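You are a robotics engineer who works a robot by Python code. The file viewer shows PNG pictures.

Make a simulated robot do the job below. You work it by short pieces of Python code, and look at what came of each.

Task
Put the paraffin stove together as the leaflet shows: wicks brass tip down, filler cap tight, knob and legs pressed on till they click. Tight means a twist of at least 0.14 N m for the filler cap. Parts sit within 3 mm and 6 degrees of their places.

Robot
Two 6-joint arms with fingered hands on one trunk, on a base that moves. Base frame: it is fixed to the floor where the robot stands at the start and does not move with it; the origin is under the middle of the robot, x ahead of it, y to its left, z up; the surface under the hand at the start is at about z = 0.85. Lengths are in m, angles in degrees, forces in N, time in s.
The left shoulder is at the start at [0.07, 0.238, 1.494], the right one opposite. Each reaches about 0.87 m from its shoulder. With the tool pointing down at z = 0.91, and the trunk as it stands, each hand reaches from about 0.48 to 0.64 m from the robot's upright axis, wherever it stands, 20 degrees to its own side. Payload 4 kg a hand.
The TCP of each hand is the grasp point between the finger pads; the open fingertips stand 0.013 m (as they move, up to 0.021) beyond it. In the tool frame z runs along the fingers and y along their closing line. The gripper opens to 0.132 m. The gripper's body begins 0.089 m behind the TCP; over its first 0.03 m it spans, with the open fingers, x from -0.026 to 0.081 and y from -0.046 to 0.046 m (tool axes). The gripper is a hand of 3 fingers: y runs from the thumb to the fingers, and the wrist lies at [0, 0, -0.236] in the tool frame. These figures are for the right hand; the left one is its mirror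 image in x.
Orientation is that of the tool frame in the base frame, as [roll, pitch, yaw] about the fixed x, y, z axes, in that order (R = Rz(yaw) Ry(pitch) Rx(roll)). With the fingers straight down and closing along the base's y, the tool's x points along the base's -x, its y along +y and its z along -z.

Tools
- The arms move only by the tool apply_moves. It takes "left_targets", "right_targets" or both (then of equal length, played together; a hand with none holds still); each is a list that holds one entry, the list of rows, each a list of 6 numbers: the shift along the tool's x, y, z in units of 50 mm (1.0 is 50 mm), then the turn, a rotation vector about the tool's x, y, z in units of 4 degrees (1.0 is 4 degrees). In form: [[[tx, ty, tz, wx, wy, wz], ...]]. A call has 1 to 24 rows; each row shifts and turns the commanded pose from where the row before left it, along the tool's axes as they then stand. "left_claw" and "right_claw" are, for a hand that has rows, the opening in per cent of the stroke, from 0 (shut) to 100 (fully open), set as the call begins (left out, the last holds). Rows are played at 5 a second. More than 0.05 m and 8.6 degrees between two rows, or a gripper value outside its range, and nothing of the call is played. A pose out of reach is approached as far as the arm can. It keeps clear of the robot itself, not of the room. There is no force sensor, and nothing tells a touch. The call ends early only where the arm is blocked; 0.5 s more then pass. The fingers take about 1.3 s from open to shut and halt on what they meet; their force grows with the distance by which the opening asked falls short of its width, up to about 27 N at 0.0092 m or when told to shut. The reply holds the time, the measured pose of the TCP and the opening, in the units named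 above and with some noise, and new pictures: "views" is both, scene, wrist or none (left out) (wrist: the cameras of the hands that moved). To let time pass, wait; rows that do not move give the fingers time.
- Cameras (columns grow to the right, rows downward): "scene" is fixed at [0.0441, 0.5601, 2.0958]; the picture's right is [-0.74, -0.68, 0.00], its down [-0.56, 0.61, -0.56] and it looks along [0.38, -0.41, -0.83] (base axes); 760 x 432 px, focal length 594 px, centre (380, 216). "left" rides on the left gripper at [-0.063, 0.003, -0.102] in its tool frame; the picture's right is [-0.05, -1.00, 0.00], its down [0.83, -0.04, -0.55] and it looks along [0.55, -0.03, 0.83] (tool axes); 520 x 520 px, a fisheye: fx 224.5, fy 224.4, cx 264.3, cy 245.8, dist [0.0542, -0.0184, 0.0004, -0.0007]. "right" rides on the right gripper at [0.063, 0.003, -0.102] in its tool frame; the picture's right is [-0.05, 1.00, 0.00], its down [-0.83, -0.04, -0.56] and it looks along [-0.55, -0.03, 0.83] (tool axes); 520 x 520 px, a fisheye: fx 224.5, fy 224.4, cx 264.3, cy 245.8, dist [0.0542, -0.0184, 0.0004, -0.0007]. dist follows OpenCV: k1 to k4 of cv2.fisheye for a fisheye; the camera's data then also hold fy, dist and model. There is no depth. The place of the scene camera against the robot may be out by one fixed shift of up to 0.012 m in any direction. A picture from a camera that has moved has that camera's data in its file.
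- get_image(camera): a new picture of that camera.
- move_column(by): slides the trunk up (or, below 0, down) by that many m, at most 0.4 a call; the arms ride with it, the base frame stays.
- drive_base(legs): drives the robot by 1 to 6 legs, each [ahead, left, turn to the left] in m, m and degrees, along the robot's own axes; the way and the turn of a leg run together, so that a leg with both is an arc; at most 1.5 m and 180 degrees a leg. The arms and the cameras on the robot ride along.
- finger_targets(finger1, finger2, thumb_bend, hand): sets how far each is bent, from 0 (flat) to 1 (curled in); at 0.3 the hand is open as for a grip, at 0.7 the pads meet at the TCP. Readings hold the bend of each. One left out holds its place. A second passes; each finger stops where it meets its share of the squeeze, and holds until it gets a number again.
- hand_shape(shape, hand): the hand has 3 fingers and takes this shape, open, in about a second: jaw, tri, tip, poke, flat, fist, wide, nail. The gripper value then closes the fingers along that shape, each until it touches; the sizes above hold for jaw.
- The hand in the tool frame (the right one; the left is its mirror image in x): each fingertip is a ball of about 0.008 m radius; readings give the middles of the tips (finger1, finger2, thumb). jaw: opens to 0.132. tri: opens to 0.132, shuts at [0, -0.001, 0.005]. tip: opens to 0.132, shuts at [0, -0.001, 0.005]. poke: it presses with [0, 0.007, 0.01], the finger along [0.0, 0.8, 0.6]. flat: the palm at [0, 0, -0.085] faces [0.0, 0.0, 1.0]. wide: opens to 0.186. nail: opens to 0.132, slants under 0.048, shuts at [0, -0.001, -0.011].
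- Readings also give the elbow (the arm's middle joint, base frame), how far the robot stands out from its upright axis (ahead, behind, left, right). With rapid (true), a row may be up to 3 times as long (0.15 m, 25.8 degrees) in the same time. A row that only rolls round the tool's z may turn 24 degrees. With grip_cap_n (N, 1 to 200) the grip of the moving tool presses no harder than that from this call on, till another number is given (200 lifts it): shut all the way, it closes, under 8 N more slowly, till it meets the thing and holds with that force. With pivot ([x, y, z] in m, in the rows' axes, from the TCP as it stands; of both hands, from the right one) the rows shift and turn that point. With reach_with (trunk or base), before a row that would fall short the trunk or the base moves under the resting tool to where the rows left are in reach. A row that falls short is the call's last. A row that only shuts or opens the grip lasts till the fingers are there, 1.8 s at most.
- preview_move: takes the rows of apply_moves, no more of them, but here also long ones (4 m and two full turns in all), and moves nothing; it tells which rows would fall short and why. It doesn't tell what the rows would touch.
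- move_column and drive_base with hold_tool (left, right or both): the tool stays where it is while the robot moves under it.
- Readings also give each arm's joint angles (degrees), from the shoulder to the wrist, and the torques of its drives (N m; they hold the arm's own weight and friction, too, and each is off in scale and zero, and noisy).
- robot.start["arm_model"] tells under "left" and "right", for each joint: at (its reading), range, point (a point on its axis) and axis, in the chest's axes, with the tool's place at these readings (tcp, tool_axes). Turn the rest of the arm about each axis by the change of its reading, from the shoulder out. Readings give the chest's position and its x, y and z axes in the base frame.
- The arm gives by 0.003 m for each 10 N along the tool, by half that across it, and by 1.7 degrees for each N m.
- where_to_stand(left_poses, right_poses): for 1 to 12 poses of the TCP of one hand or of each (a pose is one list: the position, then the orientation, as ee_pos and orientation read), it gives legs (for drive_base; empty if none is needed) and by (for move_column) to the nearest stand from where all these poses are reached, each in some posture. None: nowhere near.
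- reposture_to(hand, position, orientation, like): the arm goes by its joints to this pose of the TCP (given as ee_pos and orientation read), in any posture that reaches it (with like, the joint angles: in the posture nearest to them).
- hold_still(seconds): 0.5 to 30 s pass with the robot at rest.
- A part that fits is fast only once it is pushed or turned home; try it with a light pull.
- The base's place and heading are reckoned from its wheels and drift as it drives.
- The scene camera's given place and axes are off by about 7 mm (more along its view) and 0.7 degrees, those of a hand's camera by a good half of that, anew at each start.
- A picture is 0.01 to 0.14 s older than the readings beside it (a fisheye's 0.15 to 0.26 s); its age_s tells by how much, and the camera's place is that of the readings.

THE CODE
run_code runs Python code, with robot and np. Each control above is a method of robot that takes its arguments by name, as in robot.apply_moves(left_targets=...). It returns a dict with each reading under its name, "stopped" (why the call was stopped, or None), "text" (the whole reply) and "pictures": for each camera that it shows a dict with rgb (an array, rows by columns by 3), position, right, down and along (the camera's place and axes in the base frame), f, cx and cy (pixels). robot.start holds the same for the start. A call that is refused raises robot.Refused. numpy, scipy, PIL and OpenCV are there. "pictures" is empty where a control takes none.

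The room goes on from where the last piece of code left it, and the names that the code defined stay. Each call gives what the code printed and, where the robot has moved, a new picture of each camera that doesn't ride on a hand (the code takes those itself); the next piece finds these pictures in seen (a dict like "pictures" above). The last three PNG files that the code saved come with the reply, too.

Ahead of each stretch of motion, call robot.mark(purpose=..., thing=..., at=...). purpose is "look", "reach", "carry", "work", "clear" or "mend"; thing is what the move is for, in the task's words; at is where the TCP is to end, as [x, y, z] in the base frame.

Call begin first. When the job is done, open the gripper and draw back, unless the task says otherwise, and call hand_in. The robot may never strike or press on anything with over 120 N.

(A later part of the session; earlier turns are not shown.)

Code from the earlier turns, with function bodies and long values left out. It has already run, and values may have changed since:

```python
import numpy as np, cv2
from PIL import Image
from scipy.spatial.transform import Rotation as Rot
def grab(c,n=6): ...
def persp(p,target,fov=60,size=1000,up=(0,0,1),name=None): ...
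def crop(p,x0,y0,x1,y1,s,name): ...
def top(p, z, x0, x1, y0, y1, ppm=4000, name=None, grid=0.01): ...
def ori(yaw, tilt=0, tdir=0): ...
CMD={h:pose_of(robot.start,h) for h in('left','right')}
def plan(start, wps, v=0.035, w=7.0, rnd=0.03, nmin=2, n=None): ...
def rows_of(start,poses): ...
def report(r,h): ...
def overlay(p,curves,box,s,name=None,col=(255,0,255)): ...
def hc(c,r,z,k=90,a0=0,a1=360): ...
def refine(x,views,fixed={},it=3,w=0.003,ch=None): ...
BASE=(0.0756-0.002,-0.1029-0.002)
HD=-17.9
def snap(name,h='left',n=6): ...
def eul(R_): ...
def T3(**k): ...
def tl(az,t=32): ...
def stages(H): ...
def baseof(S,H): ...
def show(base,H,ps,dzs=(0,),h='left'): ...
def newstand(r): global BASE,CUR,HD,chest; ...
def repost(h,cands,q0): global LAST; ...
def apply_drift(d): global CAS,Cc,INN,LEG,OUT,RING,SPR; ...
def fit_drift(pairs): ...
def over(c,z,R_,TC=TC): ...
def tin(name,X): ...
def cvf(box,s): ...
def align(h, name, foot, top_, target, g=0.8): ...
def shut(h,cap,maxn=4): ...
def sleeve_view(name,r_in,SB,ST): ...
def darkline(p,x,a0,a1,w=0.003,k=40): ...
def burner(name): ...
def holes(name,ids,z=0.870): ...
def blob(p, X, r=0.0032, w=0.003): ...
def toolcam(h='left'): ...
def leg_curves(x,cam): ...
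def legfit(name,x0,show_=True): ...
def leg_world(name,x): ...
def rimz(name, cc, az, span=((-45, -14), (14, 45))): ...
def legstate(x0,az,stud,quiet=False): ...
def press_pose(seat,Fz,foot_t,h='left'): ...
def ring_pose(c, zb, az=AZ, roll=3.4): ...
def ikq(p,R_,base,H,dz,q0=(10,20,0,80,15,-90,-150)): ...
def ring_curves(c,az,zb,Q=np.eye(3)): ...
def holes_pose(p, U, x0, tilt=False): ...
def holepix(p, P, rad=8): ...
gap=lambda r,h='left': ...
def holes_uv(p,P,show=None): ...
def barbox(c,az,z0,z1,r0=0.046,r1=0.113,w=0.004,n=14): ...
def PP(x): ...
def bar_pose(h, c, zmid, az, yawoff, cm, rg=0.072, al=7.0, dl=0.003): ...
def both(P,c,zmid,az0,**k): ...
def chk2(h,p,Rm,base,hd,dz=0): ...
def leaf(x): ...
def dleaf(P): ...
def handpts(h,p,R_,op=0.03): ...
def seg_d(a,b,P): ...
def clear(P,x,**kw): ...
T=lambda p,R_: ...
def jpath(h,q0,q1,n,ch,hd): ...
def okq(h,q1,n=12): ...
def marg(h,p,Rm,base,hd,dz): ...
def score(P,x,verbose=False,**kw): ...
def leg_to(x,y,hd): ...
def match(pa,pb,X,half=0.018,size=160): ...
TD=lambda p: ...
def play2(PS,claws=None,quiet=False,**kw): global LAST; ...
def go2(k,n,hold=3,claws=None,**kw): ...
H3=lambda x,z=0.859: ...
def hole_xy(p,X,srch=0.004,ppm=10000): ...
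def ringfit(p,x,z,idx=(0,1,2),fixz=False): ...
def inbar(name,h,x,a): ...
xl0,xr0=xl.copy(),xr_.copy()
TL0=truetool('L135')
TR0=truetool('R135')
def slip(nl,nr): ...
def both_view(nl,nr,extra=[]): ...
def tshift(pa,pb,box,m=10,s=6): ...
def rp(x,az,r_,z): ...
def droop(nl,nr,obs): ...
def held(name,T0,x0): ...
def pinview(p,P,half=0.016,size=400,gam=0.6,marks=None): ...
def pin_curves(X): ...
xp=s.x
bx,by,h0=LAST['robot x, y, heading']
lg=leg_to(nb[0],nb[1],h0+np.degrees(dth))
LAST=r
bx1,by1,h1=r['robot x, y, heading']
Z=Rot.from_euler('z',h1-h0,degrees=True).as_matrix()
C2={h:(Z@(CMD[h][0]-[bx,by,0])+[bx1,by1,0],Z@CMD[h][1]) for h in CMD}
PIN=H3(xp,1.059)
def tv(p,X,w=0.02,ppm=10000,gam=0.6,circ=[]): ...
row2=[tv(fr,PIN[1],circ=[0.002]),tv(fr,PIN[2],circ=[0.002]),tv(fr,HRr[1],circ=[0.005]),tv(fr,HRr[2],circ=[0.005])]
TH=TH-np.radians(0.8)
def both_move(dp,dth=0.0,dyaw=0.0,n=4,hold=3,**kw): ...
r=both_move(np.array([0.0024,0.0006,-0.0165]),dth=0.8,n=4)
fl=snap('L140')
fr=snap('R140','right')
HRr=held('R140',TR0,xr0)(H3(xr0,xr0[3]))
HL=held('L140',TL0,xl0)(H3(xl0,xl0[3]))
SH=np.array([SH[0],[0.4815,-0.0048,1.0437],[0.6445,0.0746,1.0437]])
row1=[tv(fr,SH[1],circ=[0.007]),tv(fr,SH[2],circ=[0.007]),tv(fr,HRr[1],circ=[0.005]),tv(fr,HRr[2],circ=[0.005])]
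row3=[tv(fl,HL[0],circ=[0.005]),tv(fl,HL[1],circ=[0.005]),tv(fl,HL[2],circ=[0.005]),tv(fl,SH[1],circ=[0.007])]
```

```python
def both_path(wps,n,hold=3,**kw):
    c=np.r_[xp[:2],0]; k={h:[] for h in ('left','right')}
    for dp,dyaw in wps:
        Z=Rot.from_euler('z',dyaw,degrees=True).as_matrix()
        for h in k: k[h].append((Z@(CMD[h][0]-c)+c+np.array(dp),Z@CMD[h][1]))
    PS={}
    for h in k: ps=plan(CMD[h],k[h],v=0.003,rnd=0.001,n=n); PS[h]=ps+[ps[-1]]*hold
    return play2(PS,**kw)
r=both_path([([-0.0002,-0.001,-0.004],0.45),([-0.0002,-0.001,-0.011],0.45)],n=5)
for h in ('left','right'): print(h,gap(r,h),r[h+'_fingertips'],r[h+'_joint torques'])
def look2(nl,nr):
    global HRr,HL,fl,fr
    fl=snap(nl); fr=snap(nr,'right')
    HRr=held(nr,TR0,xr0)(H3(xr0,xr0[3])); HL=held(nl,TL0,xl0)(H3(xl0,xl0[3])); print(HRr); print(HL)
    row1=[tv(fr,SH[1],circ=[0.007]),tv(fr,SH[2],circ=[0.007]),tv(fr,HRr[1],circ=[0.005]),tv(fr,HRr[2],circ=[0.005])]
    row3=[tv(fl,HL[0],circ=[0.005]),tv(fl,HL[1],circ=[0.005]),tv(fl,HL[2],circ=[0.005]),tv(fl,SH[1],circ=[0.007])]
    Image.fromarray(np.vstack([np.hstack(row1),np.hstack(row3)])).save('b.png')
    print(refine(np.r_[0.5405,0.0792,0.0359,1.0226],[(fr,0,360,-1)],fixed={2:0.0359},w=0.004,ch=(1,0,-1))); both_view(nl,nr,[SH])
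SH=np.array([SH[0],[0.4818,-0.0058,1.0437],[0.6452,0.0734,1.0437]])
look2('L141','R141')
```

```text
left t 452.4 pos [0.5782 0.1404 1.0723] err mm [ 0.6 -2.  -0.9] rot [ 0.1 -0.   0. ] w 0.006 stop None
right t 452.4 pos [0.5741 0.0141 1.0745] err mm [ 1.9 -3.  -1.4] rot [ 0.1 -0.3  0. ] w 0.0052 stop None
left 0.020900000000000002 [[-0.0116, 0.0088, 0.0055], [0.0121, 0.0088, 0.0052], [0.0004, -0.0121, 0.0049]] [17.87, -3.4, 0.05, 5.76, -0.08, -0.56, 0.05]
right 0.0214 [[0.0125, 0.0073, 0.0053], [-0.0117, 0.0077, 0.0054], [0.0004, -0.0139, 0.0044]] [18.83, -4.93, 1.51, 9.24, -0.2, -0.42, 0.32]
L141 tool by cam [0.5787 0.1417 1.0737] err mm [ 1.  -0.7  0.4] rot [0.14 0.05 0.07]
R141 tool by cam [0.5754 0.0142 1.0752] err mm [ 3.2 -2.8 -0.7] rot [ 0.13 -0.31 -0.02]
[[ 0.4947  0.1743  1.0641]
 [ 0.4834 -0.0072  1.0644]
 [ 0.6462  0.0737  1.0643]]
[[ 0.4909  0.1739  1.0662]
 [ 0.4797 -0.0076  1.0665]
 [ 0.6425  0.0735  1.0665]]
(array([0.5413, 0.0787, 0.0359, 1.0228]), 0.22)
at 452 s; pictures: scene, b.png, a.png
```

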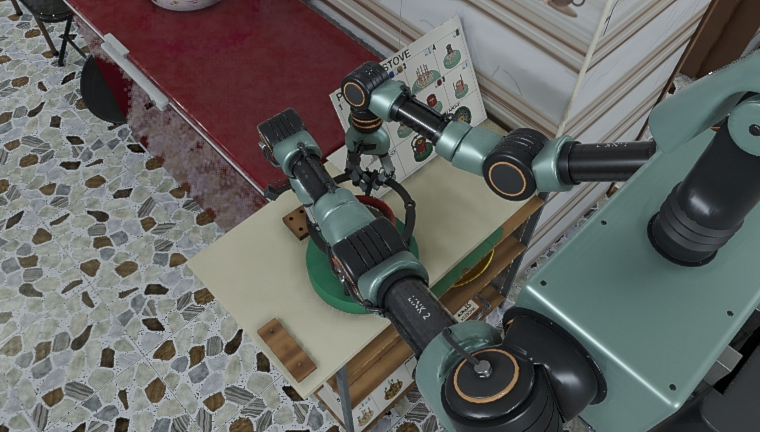

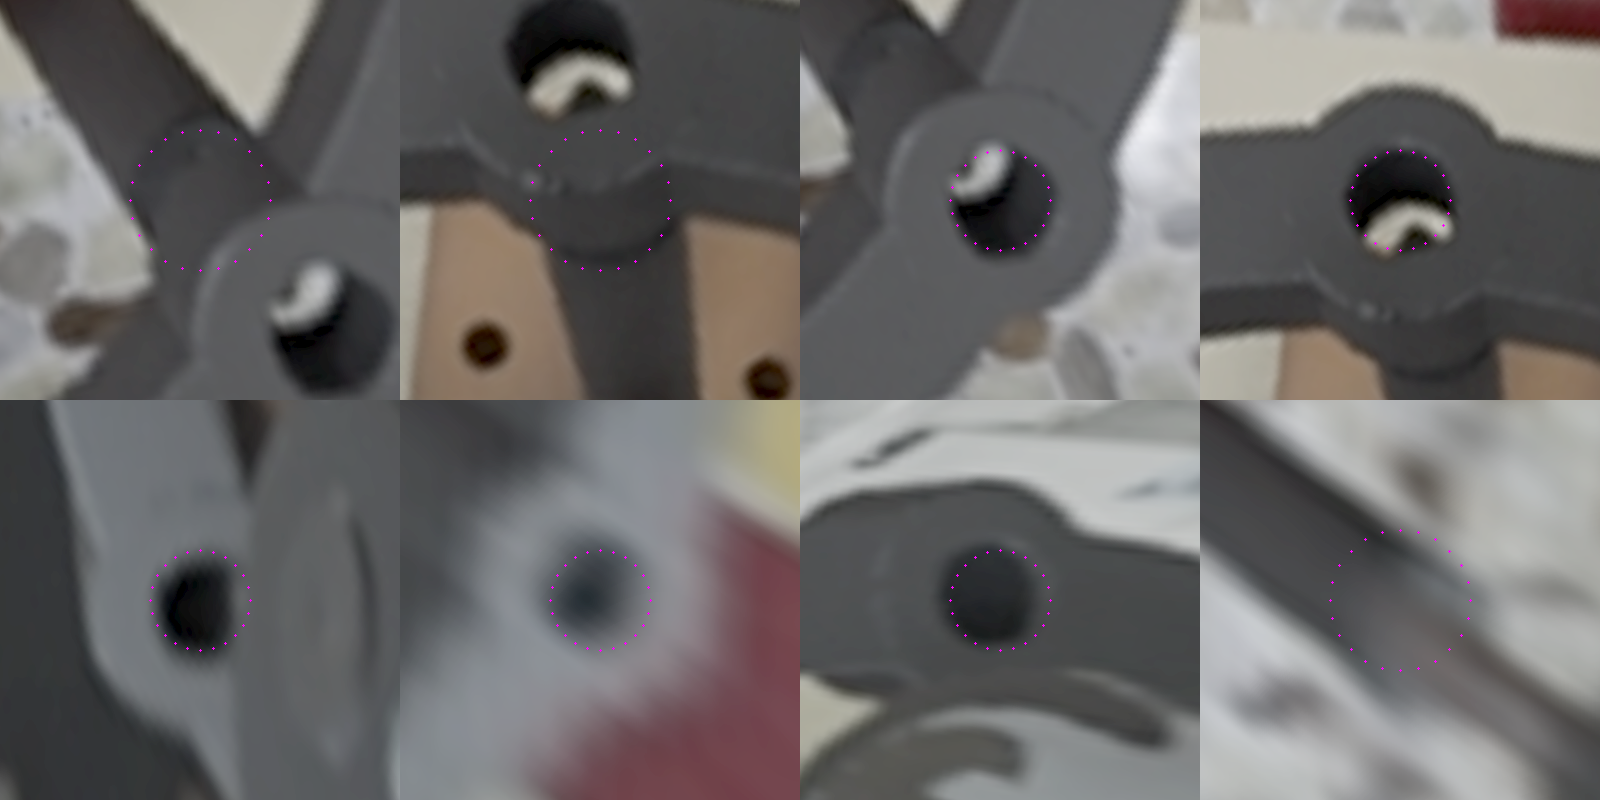

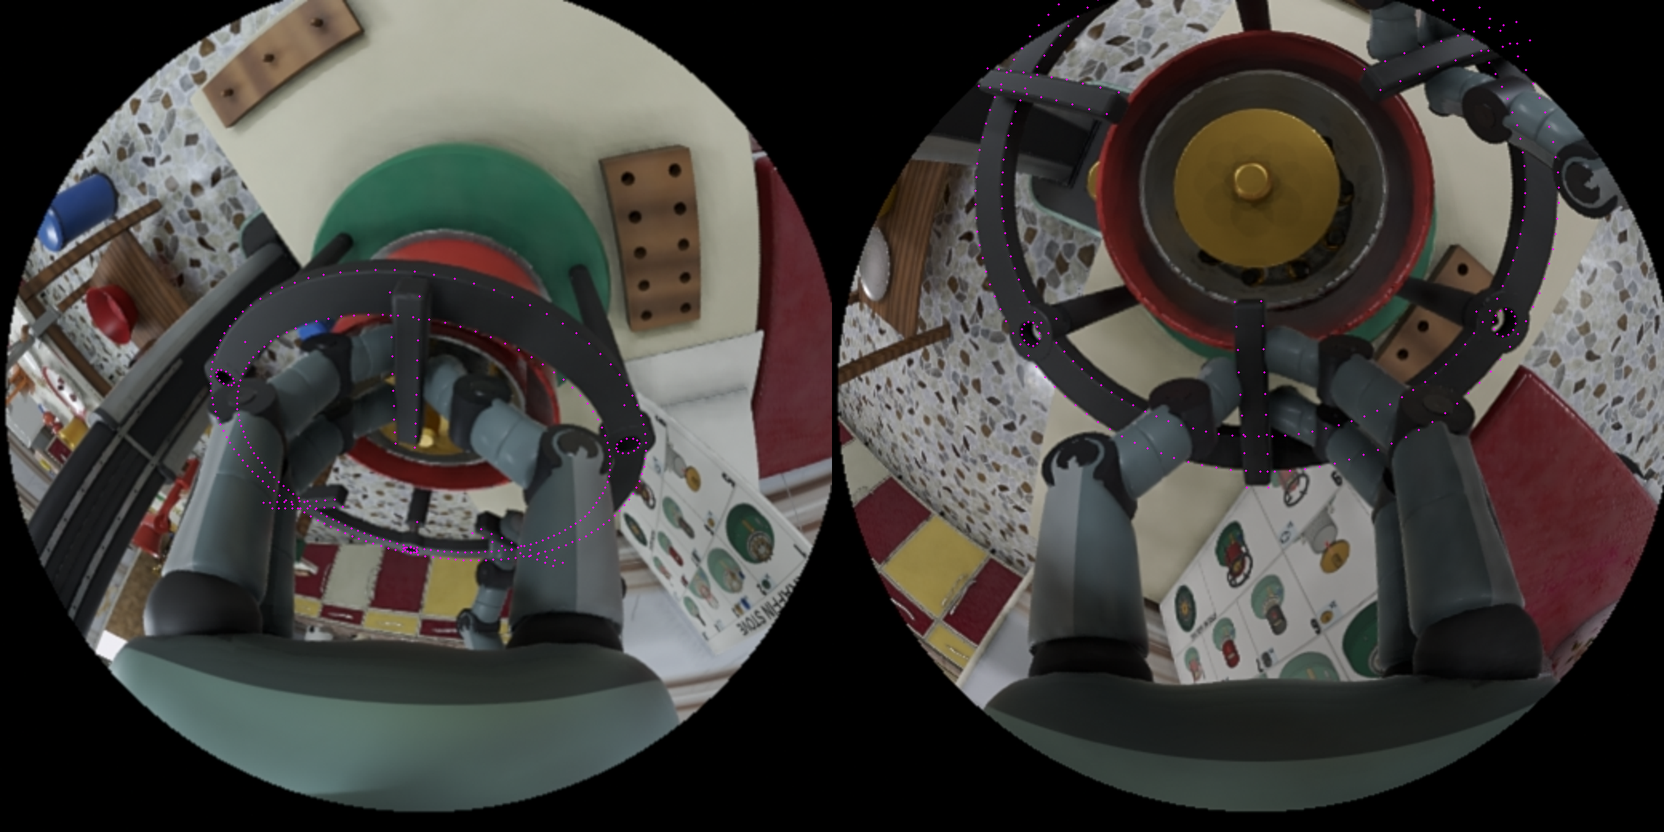

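```python
r=both_path([([0,0,-0.003],-0.25),([0,0,-0.0115],-0.25)],n=6)
for h in ('left','right'): print(h,gap(r,h),r[h+'_fingertips'],r[h+'_joint torques'])
look2('L142','R142')
```

```text
left t 454.3 pos [0.5788 0.1406 1.0617] err mm [ 0.9 -1.6 -0. ] rot [ 0.1 -0.2  0.3] w 0.006 stop None
right t 454.3 pos [0.575  0.0138 1.0632] err mm [ 3.1 -3.1 -1.2] rot [-0.  -0.3  0.3] w 0.0052 stop None
left 0.020900000000000002 [[-0.0116, 0.0088, 0.0055], [0.0121, 0.0088, 0.0052], [0.0004, -0.0121, 0.0049]] [17.07, -3.23, 0.36, 5.03, 0.05, -0.18, 0.06]
right 0.02135 [[0.0125, 0.0073, 0.0053], [-0.0112, 0.0076, 0.0046], [0.0004, -0.0139, 0.0044]] [18.16, -6.27, 1.56, 7.96, 0.22, -0.4, 0.31]
L142 tool by cam [0.5784 0.1409 1.0622] err mm [ 0.5 -1.3  0.5] rot [ 0.12 -0.03  0.27]
R142 tool by cam [0.5733 0.0142 1.064 ] err mm [ 1.4 -2.7 -0.4] rot [ 0.12 -0.39  0.18]
[[ 0.4928  0.1743  1.0528]
 [ 0.4813 -0.0072  1.0531]
 [ 0.6442  0.0736  1.0533]]
[[ 0.4906  0.1732  1.0546]
 [ 0.4793 -0.0083  1.0549]
 [ 0.6421  0.0727  1.0552]]
(array([0.5397, 0.0788, 0.0359, 1.0223]), 0.16)
at 454 s; pictures: scene, b.png, a.png
```

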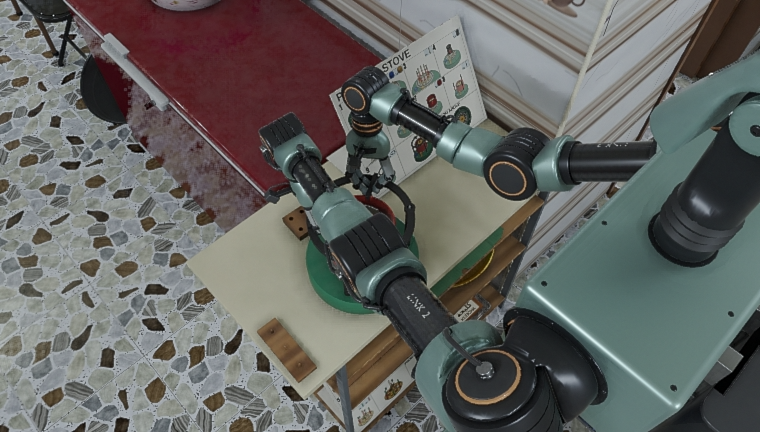

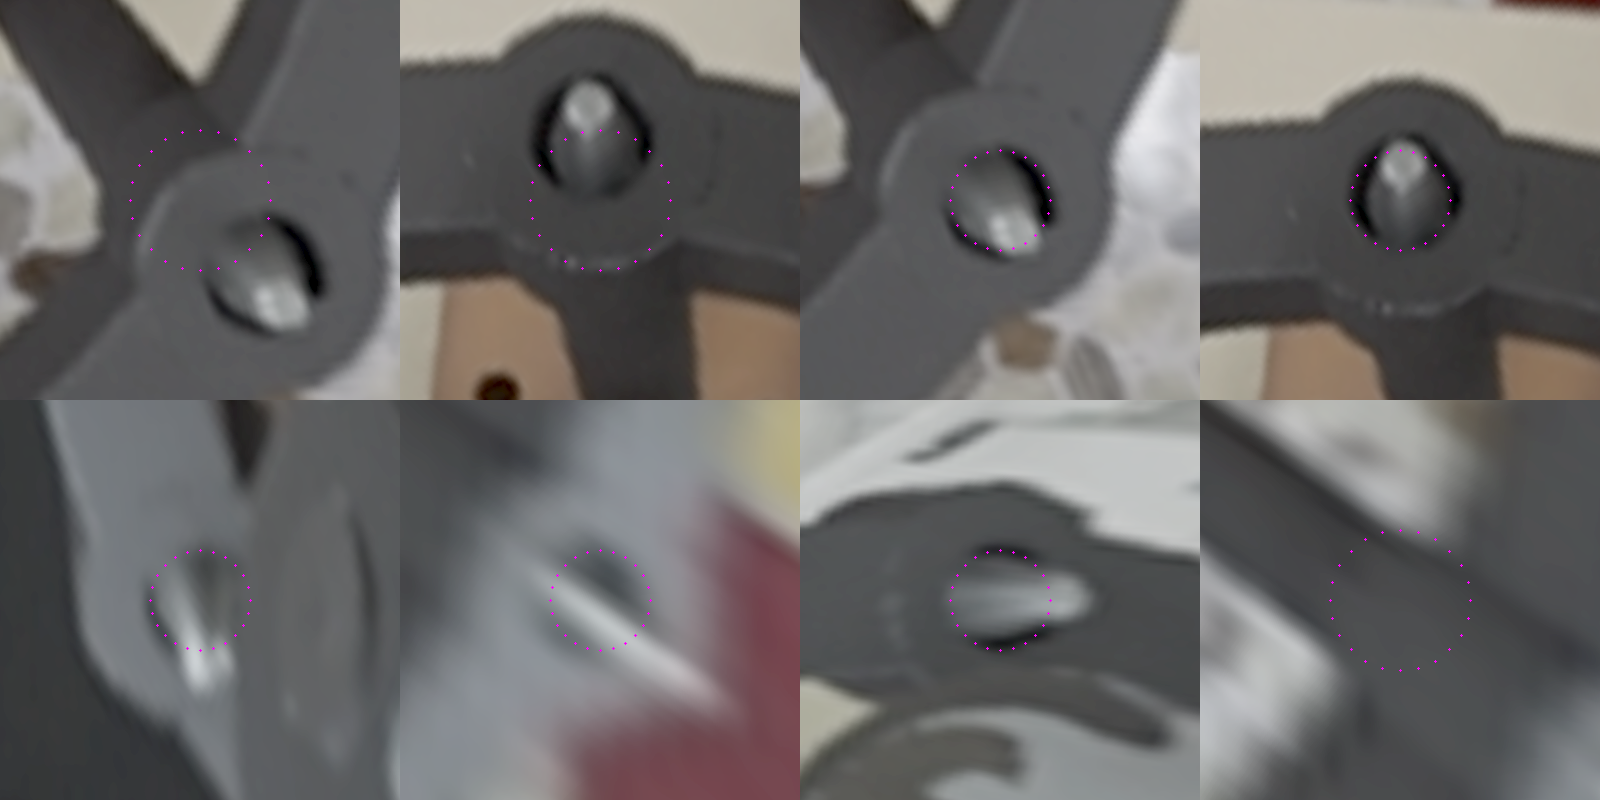

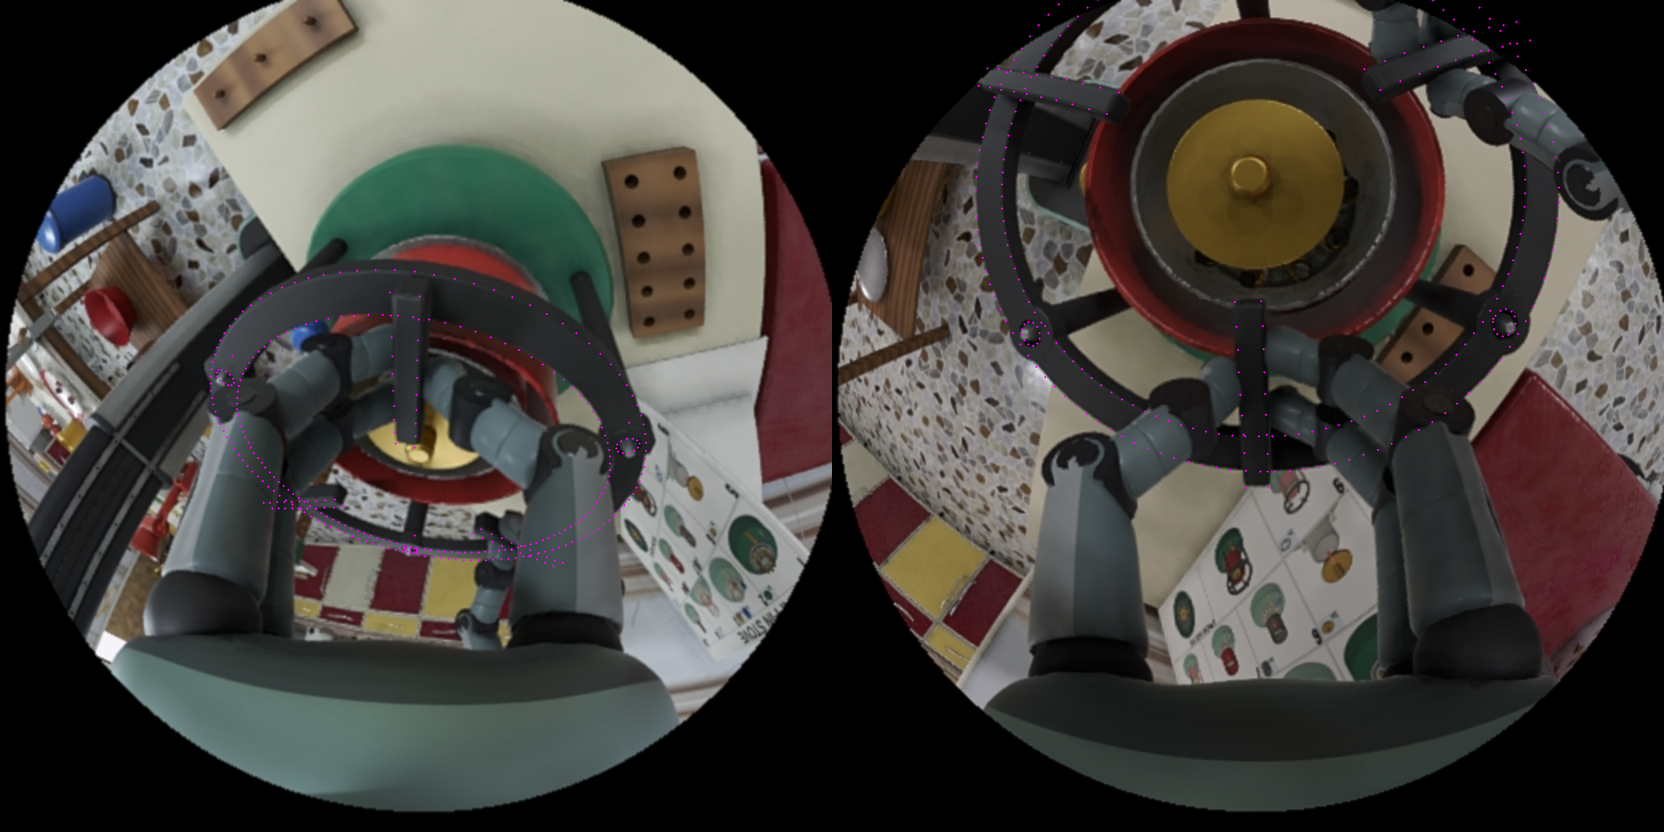

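```python
robot.mark(purpose='clear',thing='pot ring',at=[0.578,0.141,1.102])
r=play2({h:[CMD[h]]*2 for h in ('left','right')},dict(left=18,right=24))
for h in ('left','right'): print(h,gap(r,h),r[h+'_fingertips'])
if min(gap(r,h) for h in ('left','right'))>0.04:
    r=go2({h:(CMD[h][0]+[0,0,0.040],CMD[h][1]) for h in ('left','right')},n=4,hold=3)
fl=snap('L143'); fr=snap('R143','right')
Image.fromarray(np.hstack([fl['rgb'],fr['rgb']])).resize((1664,832),Image.BICUBIC).save('a.png')
top(fr,1.053,0.40,0.68,-0.06,0.22,ppm=3600,name='b.png',grid=0.02);
```

```text
left t 455.7 pos [0.5773 0.1409 1.0619] err mm [-0.6 -1.3  0.2] rot [0.2 0.1 0.2] w 0.034 stop None
right t 455.7 pos [0.5733 0.0154 1.0634] err mm [ 1.4 -1.5 -1. ] rot [ 0.  -0.1  0.3] w 0.0313 stop None
left 0.04965 [[-0.0122, 0.025, 0.0059], [0.0127, 0.0239, 0.0046], [0.0, -0.0252, 0.004]]
right 0.048549999999999996 [[0.0116, 0.0244, 0.0059], [-0.0121, 0.0235, 0.005], [0.0001, -0.0246, 0.0036]]
left t 457.8 pos [0.5772 0.1414 1.0996] err mm [-0.7 -0.8 -2.1] rot [0.2 0.1 0.2] w 0.034 stop None
right t 457.8 pos [0.5737 0.0152 1.1034] err mm [ 1.8 -1.7 -1. ] rot [ 0.  -0.1  0.3] w 0.0309 stop None
L143 tool by cam [0.5768 0.1424 1.1005] err mm [-1.1  0.2 -1.2] rot [0.24 0.14 0.23]
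R143 tool by cam [0.5743 0.0166 1.1054] err mm [ 2.4 -0.4  1. ] rot [ 0.18 -0.15  0.25]
at 458 s; pictures: scene, a.png, b.png
```

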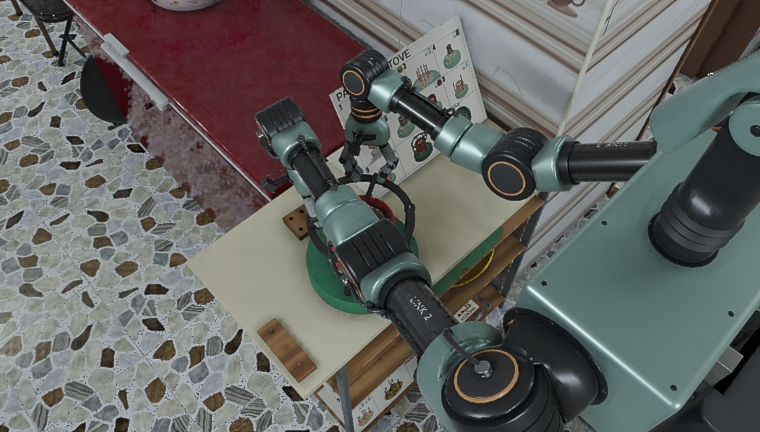

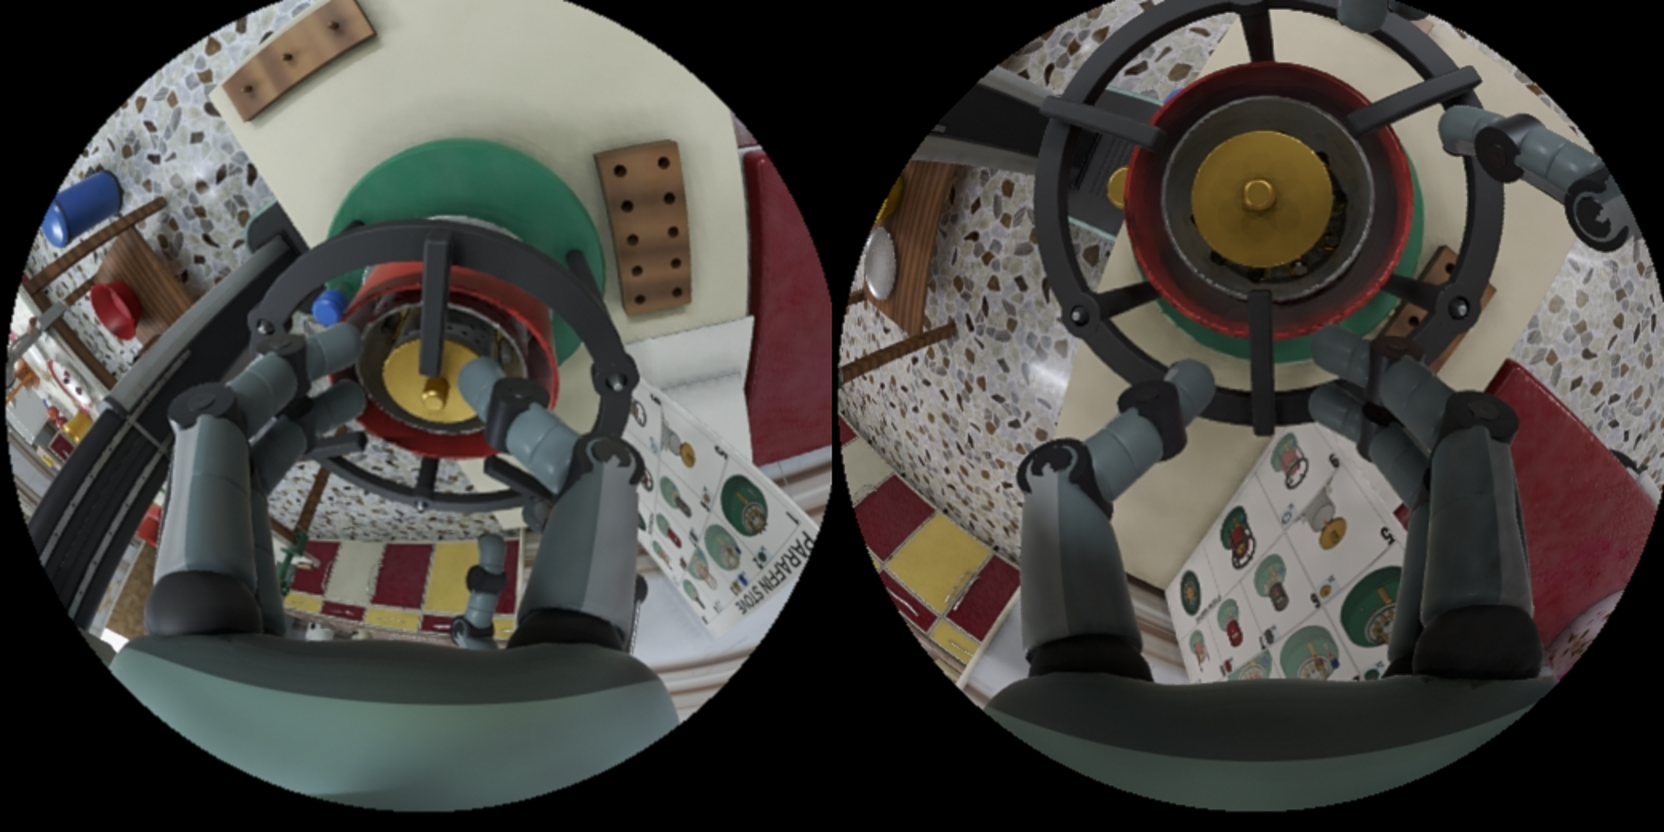

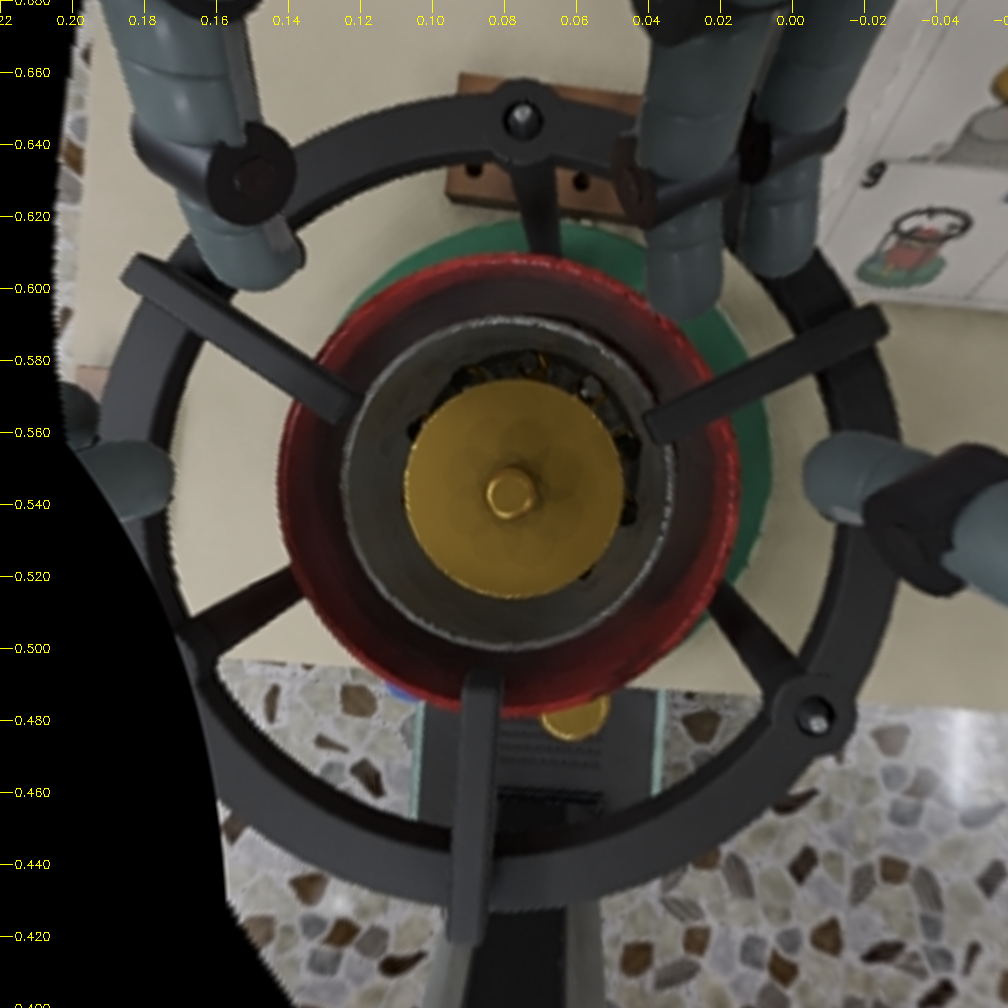

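```python
x_=np.r_[0.5405,0.081,np.radians(56.1)]
P=H3(x_,1.0535)
row1=[tv(fr,P[1],circ=[0.005,0.0115]),tv(fr,P[2],circ=[0.005,0.0115]),tv(fl,P[0],circ=[0.005,0.0115]),tv(fl,P[2],circ=[0.005,0.0115])]
Image.fromarray(np.hstack(row1)).save('a.png')
xo_,e=refine(np.r_[x_[:2],0.112,1.0535],[(fr,125,165,1),(fr,185,225,1),(fr,248,262,1),(fr,340,348,1),(fr,5,18,1)],fixed={2:0.112},w=0.003); print('ring outer',xo_,e)
xd,e=refine(np.r_[0.5405,0.080,0.0359,1.0226],[(fr,0,360,-1)],fixed={2:0.0359},w=0.004,ch=(1,0,-1)); print('disc',xd,e)
segs=lambda sg:[(fr,a,b,sg) for a,b in ((5,42),(70,162),(190,282),(312,360))]
for r0,z0,sg,chh,nm_ in ((0.0535,xd[3]-0.0033,1,None,'sleeve inner edge'),(0.0555,xd[3]-0.0033,-1,None,'sleeve outer edge'),(0.0725,1.030,-1,(1,-1,0),'casing')):
    xx,e=refine(np.r_[0.5425,0.0815,r0,z0],segs(sg),fixed={3:z0},w=0.002,ch=chh); print(nm_,xx,e)
q=persp(fr,[0.541,0.081,1.025],fov=52,size=1100,up=(1,0,0)); q['rgb']=(255*(q['rgb']/255.)**0.6).astype(np.uint8)
overlay(q,[hc(x_[:2],0.0359,xd[3],60),hc(x_[:2],0.0535,xd[3]-0.0033,60),hc(x_[:2],0.0725,1.030,90)],(0,0,1100,1100),1,'b.png');
```

```text
ring outer [0.5411 0.0813 0.112  1.0552] 0.61
disc [0.5407 0.0803 0.0359 1.0246] 0.14
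sleeve inner edge [0.5419 0.0828 0.0533 1.0213] 0.26
sleeve outer edge [0.542  0.0828 0.0556 1.0213] 0.28
casing [0.5426 0.0815 0.0736 1.03  ] 0.24
at 458 s; pictures: a.png, b.png
```

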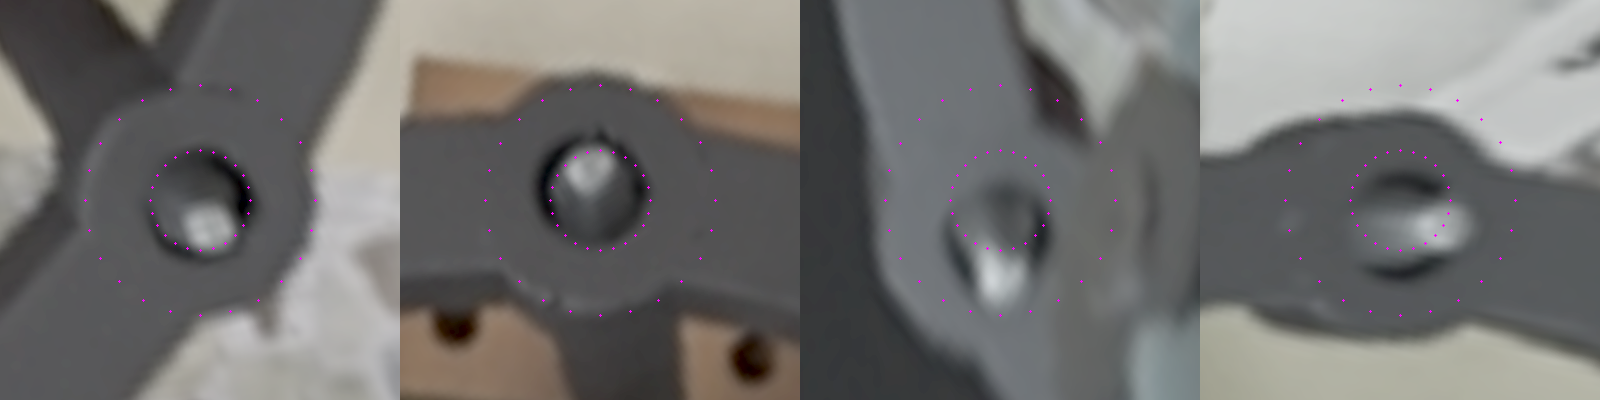

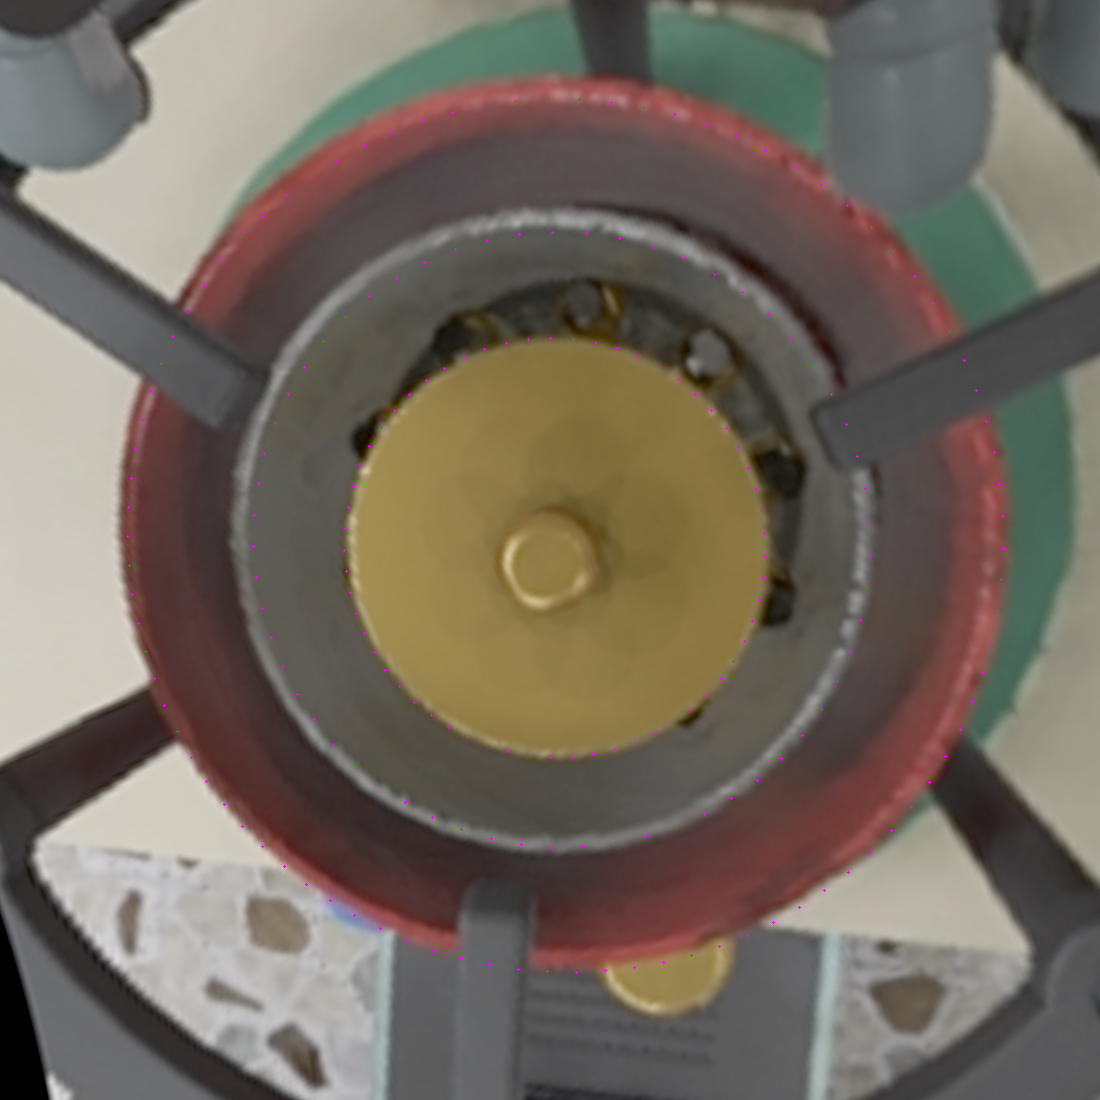

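```python
ch=np.array(LAST['chest position']); print(LAST['left_joint angles'],LAST['right_joint angles'])
Zb=Rot.from_euler('z',HD,degrees=True).as_matrix(); B3=np.r_[BASE,0]
PS={}
for h,s_ in (('left',1),('right',-1)):
    p0,R0_=CMD[h]; yaw=np.degrees(np.arctan2(R0_[1,0],R0_[0,0]))
    p1=B3+Zb@np.array([0.56,s_*0.22,1.112]); p2=B3+Zb@np.array([0.40,s_*0.34,1.06])
    yw=yaw+(-12 if h=='left' else 12)
    PS[h]=plan(CMD[h],[(p1,None),(p2,ori(yw))],n=14,rnd=0.06)
    for p_,R2 in PS[h]:
        m,q,el=marg(h,p_,R2,BASE,HD,0); hp=handpts(h,p_,R2,op=0.075); dr=np.linalg.norm(hp[:,:2]-[0.541,0.081],axis=1)
        low=hp[dr<0.13][:,2].min() if (dr<0.13).any() else 9
        print(h,np.round(p_,3),round(m,1),np.round(q[[0,1,3,4,5,6]]).astype(int),'lowest over stove',round(low,3),'leaflet',dleaf(hp).min().round(3))
print(robot.preview_move(**{h+'_targets':[rows_of(CMD[h],PS[h])] for h in PS})['text'])
```

```text
[54.8, -15.4, 0.0, 38.1, -0.5, -106.9, 163.9] [48.6, -15.0, 0.0, 50.8, -0.3, -108.4, -18.0]
left [0.577 0.15  1.102] 4.7 [  55  -15   37    0 -106  163] lowest over stove 1.078 leaflet 0.206
left [0.574 0.171 1.104] 3.1 [  52  -13   44    0 -110  161] lowest over stove 1.079 leaflet 0.225
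left [0.57  0.202 1.106] 0.9 [  49  -10   50    1 -113  158] lowest over stove 1.091 leaflet 0.253
left [0.566 0.233 1.108] -5.0 [  47   -7   53    2 -115  156] lowest over stove 1.093 leaflet 0.281
left [0.561 0.263 1.109] -14.5 [  47   -4   54    4 -115  154] lowest over stove 9 leaflet 0.31
left [0.552 0.29  1.108] -24.3 [  45   -1   56    6 -115  152] lowest over stove 9 leaflet 0.338
left [0.537 0.315 1.105] -32.7 [  37    2   68    8 -115  150] lowest over stove 9 leaflet 0.364
left [0.518 0.337 1.099] -35.2 [  28    5   82   11 -115  149] lowest over stove 9 leaflet 0.389
left [0.495 0.356 1.091] -32.3 [  21    9   92   15 -115  148] lowest over stove 9 leaflet 0.413
left [0.472 0.376 1.083] -25.1 [  15   14   99   19 -115  148] lowest over stove 9 leaflet 0.436
left [0.449 0.395 1.075] -14.9 [  10   18  105   22 -115  148] lowest over stove 9 leaflet 0.461
left [0.426 0.415 1.067] -2.4 [   6   21  109   24 -115  148] lowest over stove 9 leaflet 0.485
left [0.41  0.428 1.062] 1.9 [   1   26  112   28 -112  149] lowest over stove 9 leaflet 0.502
left [0.405 0.433 1.06 ] 2.8 [   0   27  113   29 -110  150] lowest over stove 9 leaflet 0.508
right [0.57  0.01  1.105] 3.3 [  48  -14   50    0 -108  -18] lowest over stove 1.088 leaflet 0.15
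right [ 0.564 -0.011  1.106] 2.6 [  46  -12   55    1 -111  -19] lowest over stove 1.099 leaflet 0.141
right [ 0.556 -0.041  1.107] 0.9 [  44   -9   60    2 -113  -21] lowest over stove 1.1 leaflet 0.133
right [ 0.548 -0.07   1.109] -3.5 [  42   -6   63    4 -115  -23] lowest over stove 1.102 leaflet 0.131
right [ 0.539 -0.099  1.11 ] -12.1 [  41   -3   66    7 -115  -25] lowest over stove 1.209 leaflet 0.137
right [ 0.525 -0.124  1.108] -20.0 [  38    1   70   10 -115  -26] lowest over stove 1.207 leaflet 0.146
right [ 0.508 -0.146  1.104] -25.1 [  32    4   78   12 -115  -28] lowest over stove 9 leaflet 0.158
right [ 0.486 -0.165  1.098] -26.4 [  26    7   87   15 -115  -29] lowest over stove 9 leaflet 0.174
right [ 0.461 -0.181  1.09 ] -24.1 [  20   11   95   18 -115  -30] lowest over stove 9 leaflet 0.191
right [ 0.436 -0.198  1.083] -18.6 [  14   14  101   21 -115  -30] lowest over stove 9 leaflet 0.209
right [ 0.411 -0.214  1.075] -10.6 [  10   18  105   23 -115  -31] lowest over stove 9 leaflet 0.227
right [ 0.387 -0.23   1.067] -0.5 [   6   21  109   25 -115  -31] lowest over stove 9 leaflet 0.245
right [ 0.369 -0.242  1.062] 1.9 [   1   26  112   28 -112  -30] lowest over stove 9 leaflet 0.257
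right [ 0.363 -0.246  1.06 ] 2.7 [   0   27  113   29 -111  -30] lowest over stove 9 leaflet 0.262
left hand would fall short: row 4, 5, 6, 7, 8, 9, 10, 11, 12, 13, 14 (row 4: joint 5 at its end (1 is at the shoulder); short by 0.018 m and 0.0 degrees; another posture of the arm reaches the last pose; with reach_with the robot looks for a place from which the rows are in reach)
right hand would fall short: row 4, 5, 6, 7, 8, 9, 10, 11, 12, 13, 14 (row 4: joint 5 at its end (1 is at the shoulder); short by 0.009 m and 0.0 degrees; another posture of the arm reaches the last pose; with reach_with the robot looks for a place from which the rows are in reach)
left fingertips at the last pose, as now bent (base frame): [[0.395, 0.458, 1.054], [0.379, 0.44, 1.055], [0.423, 0.413, 1.056]]
right fingertips at the last pose, as now bent (base frame): [[0.376, -0.225, 1.054], [0.391, -0.244, 1.053], [0.344, -0.264, 1.054]]
at 458 s; pictures: scene
```

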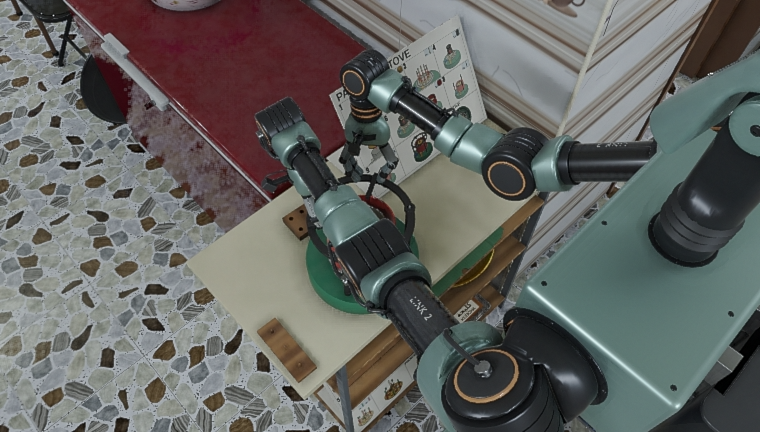

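```python
PS={}; ok=True
for h,s_ in (('left',1),('right',-1)):
    p0,R0_=CMD[h]; yaw=np.degrees(np.arctan2(R0_[1,0],R0_[0,0]))
    p1=B3+Zb@np.array([0.56,s_*0.22,1.115]); p2=B3+Zb@np.array([0.42,s_*0.34,1.085])
    PS[h]=plan(CMD[h],[(p1,ori(yaw,4,HD)),(p2,ori(yaw-12*s_,14,HD))],n=13,rnd=0.06)
    for p_,R2 in PS[h]:
        m,q,el=marg(h,p_,R2,BASE,HD,0); hp=handpts(h,p_,R2,op=0.075); dr=np.linalg.norm(hp[:,:2]-[0.541,0.081],axis=1)
        low=hp[dr<0.13][:,2].min() if (dr<0.13).any() else 9
        print(h,np.round(p_,3),round(m,1),np.round(q[[0,1,3,4,5,6]]).astype(int),'lowest over stove',round(low,3),'leaflet',dleaf(hp).min().round(3)); ok&=(m>1 and low>1.075)
t_=robot.preview_move(**{h+'_targets':[rows_of(CMD[h],PS[h])] for h in PS})['text']; print(t_,ok)
if ok and 'every row is in reach' in t_:
    robot.mark(purpose='clear',thing='paraffin stove',at=[float(v) for v in np.round(PS['left'][-1][0],3)])
    r=play2(PS,dict(left=72,right=100))
    S=grab('scene',8); crop(S,270,10,530,340,4,'a.png')
    fl=snap('L144'); fr=snap('R144','right'); ims=[]
    for p_ in (fl,fr):
        q=persp(p_,[0.541,0.081,0.96],fov=48,size=800); ims.append((255*(q['rgb']/255.)**0.75).astype(np.uint8))
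    Image.fromarray(np.hstack(ims)).save('b.png')
```

```text
left [0.577 0.15  1.102] 4.0 [  53  -15   40   -1 -107  163] lowest over stove 1.079 leaflet 0.206
left [0.574 0.174 1.104] 2.6 [  47  -14   52   -3 -111  160] lowest over stove 1.093 leaflet 0.228
left [0.57  0.206 1.107] 1.1 [  41  -12   64   -5 -113  157] lowest over stove 1.098 leaflet 0.258
left [0.566 0.237 1.11 ] 0.4 [  37  -10   73   -6 -114  154] lowest over stove 1.103 leaflet 0.288
left [0.56  0.267 1.111] 0.3 [  33   -7   82   -5 -114  152] lowest over stove 9 leaflet 0.318
left [0.55  0.296 1.112] 0.5 [  28   -4   90   -4 -114  151] lowest over stove 9 leaflet 0.348
left [0.535 0.321 1.11 ] 0.5 [  24    0   96    0 -114  149] lowest over stove 9 leaflet 0.375
left [0.515 0.344 1.105] 0.7 [  19    4  102    4 -114  148] lowest over stove 9 leaflet 0.402
left [0.492 0.366 1.1  ] 1.5 [  13    9  108   10 -112  148] lowest over stove 9 leaflet 0.428
left [0.47  0.388 1.095] 3.2 [   7   16  114   17 -110  150] lowest over stove 9 leaflet 0.455
left [0.447 0.41  1.09 ] 6.3 [   1   24  118   25 -104  152] lowest over stove 9 leaflet 0.482
left [0.43  0.426 1.086] 9.9 [ -5  32 121  31 -98 156] lowest over stove 9 leaflet 0.502
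left [0.424 0.432 1.085] 9.1 [ -7  35 122  33 -96 157] lowest over stove 9 leaflet 0.509
right [0.57  0.009 1.105] 2.9 [  47  -15   52   -1 -108  -18] lowest over stove 1.089 leaflet 0.15
right [ 0.563 -0.014  1.107] 2.6 [  43  -13   60   -2 -111  -20] lowest over stove 1.101 leaflet 0.141
right [ 0.555 -0.044  1.109] 1.5 [  39  -12   69   -4 -113  -23] lowest over stove 1.104 leaflet 0.135
right [ 0.547 -0.074  1.111] 0.8 [  35   -9   76   -5 -114  -25] lowest over stove 1.107 leaflet 0.136
right [ 0.537 -0.103  1.112] 0.6 [  32   -7   83   -5 -114  -27] lowest over stove 1.202 leaflet 0.144
right [ 0.523 -0.129  1.112] 0.6 [  28   -4   90   -4 -114  -29] lowest over stove 1.201 leaflet 0.156
right [ 0.505 -0.152  1.109] 0.4 [  23    0   96    0 -114  -31] lowest over stove 9 leaflet 0.171
right [ 0.482 -0.172  1.105] 0.6 [  18    4  103    4 -114  -32] lowest over stove 9 leaflet 0.189
right [ 0.457 -0.191  1.1  ] 1.5 [  13    9  109   10 -113  -32] lowest over stove 9 leaflet 0.208
right [ 0.433 -0.209  1.095] 3.2 [   7   16  114   16 -110  -30] lowest over stove 9 leaflet 0.228
right [ 0.408 -0.228  1.09 ] 6.2 [   1   24  118   24 -105  -27] lowest over stove 9 leaflet 0.247
right [ 0.389 -0.242  1.086] 9.7 [ -5  32 121  30 -99 -24] lowest over stove 9 leaflet 0.262
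right [ 0.383 -0.247  1.085] 11.2 [ -7  35 122  33 -96 -23] lowest over stove 9 leaflet 0.268
every row is in reach
left fingertips at the last pose, as now bent (base frame): [[0.417, 0.456, 1.077], [0.401, 0.438, 1.074], [0.443, 0.412, 1.086]]
right fingertips at the last pose, as now bent (base frame): [[0.397, -0.226, 1.081], [0.411, -0.245, 1.084], [0.366, -0.265, 1.075]] False
at 458 s; pictures: scene
```

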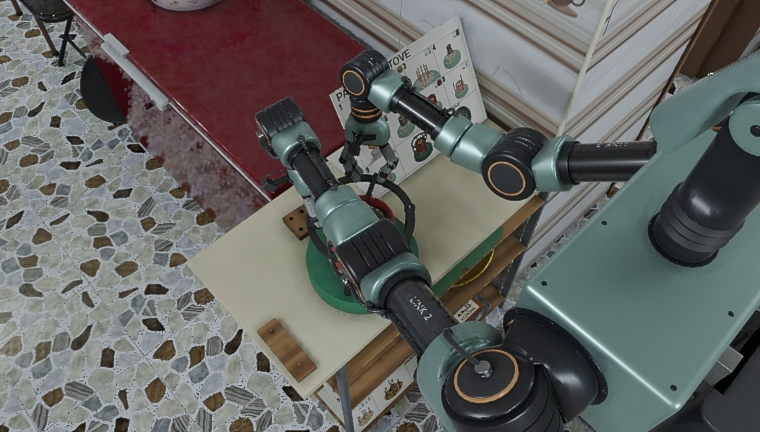

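```python
PS={}; ok=True
for h,s_ in (('left',1),('right',-1)):
    p0,R0_=CMD[h]; yaw=np.degrees(np.arctan2(R0_[1,0],R0_[0,0]))
    p1=B3+Zb@np.array([0.56,s_*0.22,1.115]); p2=B3+Zb@np.array([0.42,s_*0.34,1.085])
    PS[h]=plan(CMD[h],[(p1,ori(yaw,10,HD)),(p2,ori(yaw-12*s_,14,HD))],n=13,rnd=0.06); ms=[];lows=[]
    for p_,R2 in PS[h]:
        m,q,el=marg(h,p_,R2,BASE,HD,0); hp=handpts(h,p_,R2,op=0.075); dr=np.linalg.norm(hp[:,:2]-[0.541,0.081],axis=1)
        ms.append(m); lows.append(hp[dr<0.13][:,2].min() if (dr<0.13).any() else 9)
    print(h,min(ms),min(lows)); ok&=(min(ms)>1 and min(lows)>1.075)
t_=robot.preview_move(**{h+'_targets':[rows_of(CMD[h],PS[h])] for h in PS})['text']; print(t_,ok)
if ok and 'every row is in reach' in t_:
    robot.mark(purpose='clear',thing='paraffin stove',at=[float(v) for v in np.round(PS['left'][-1][0],3)])
    r=play2(PS,dict(left=72,right=100))
    S=grab('scene',8); crop(S,270,10,530,340,4,'a.png')
    fl=snap('L144'); fr=snap('R144','right'); ims=[]
    for p_ in (fl,fr):
        q=persp(p_,[0.541,0.081,0.96],fov=48,size=800); ims.append((255*(q['rgb']/255.)**0.75).astype(np.uint8))
    Image.fromarray(np.hstack(ims)).save('b.png')
```

```text
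left 1.4153459700684237 1.0798116022936604
right 1.9140968946955979 1.089353587718737
every row is in reach
left fingertips at the last pose, as now bent (base frame): [[0.417, 0.456, 1.077], [0.401, 0.438, 1.074], [0.443, 0.412, 1.086]]
right fingertips at the last pose, as now bent (base frame): [[0.397, -0.225, 1.081], [0.411, -0.245, 1.084], [0.366, -0.265, 1.075]] True
left t 460.9 pos [0.4258 0.4293 1.0855] err mm [ 1.3 -2.5  0.5] rot [0.  0.3 0.2] w 0.1329 stop None
right t 460.9 pos [ 0.384  -0.2487  1.0831] err mm [ 1.  -1.8 -1.9] rot [-0.2  0.1 -0.1] w 0.1312 stop None
L144 tool by cam [0.4256 0.4305 1.0843] err mm [ 1.1 -1.4 -0.7] rot [-0.01  0.26  0.12]
R144 tool by cam [ 0.3846 -0.2484  1.0846] err mm [ 1.6 -1.4 -0.4] rot [-0.05 -0.05 -0.09]
at 461 s; pictures: scene, a.png, b.png
```

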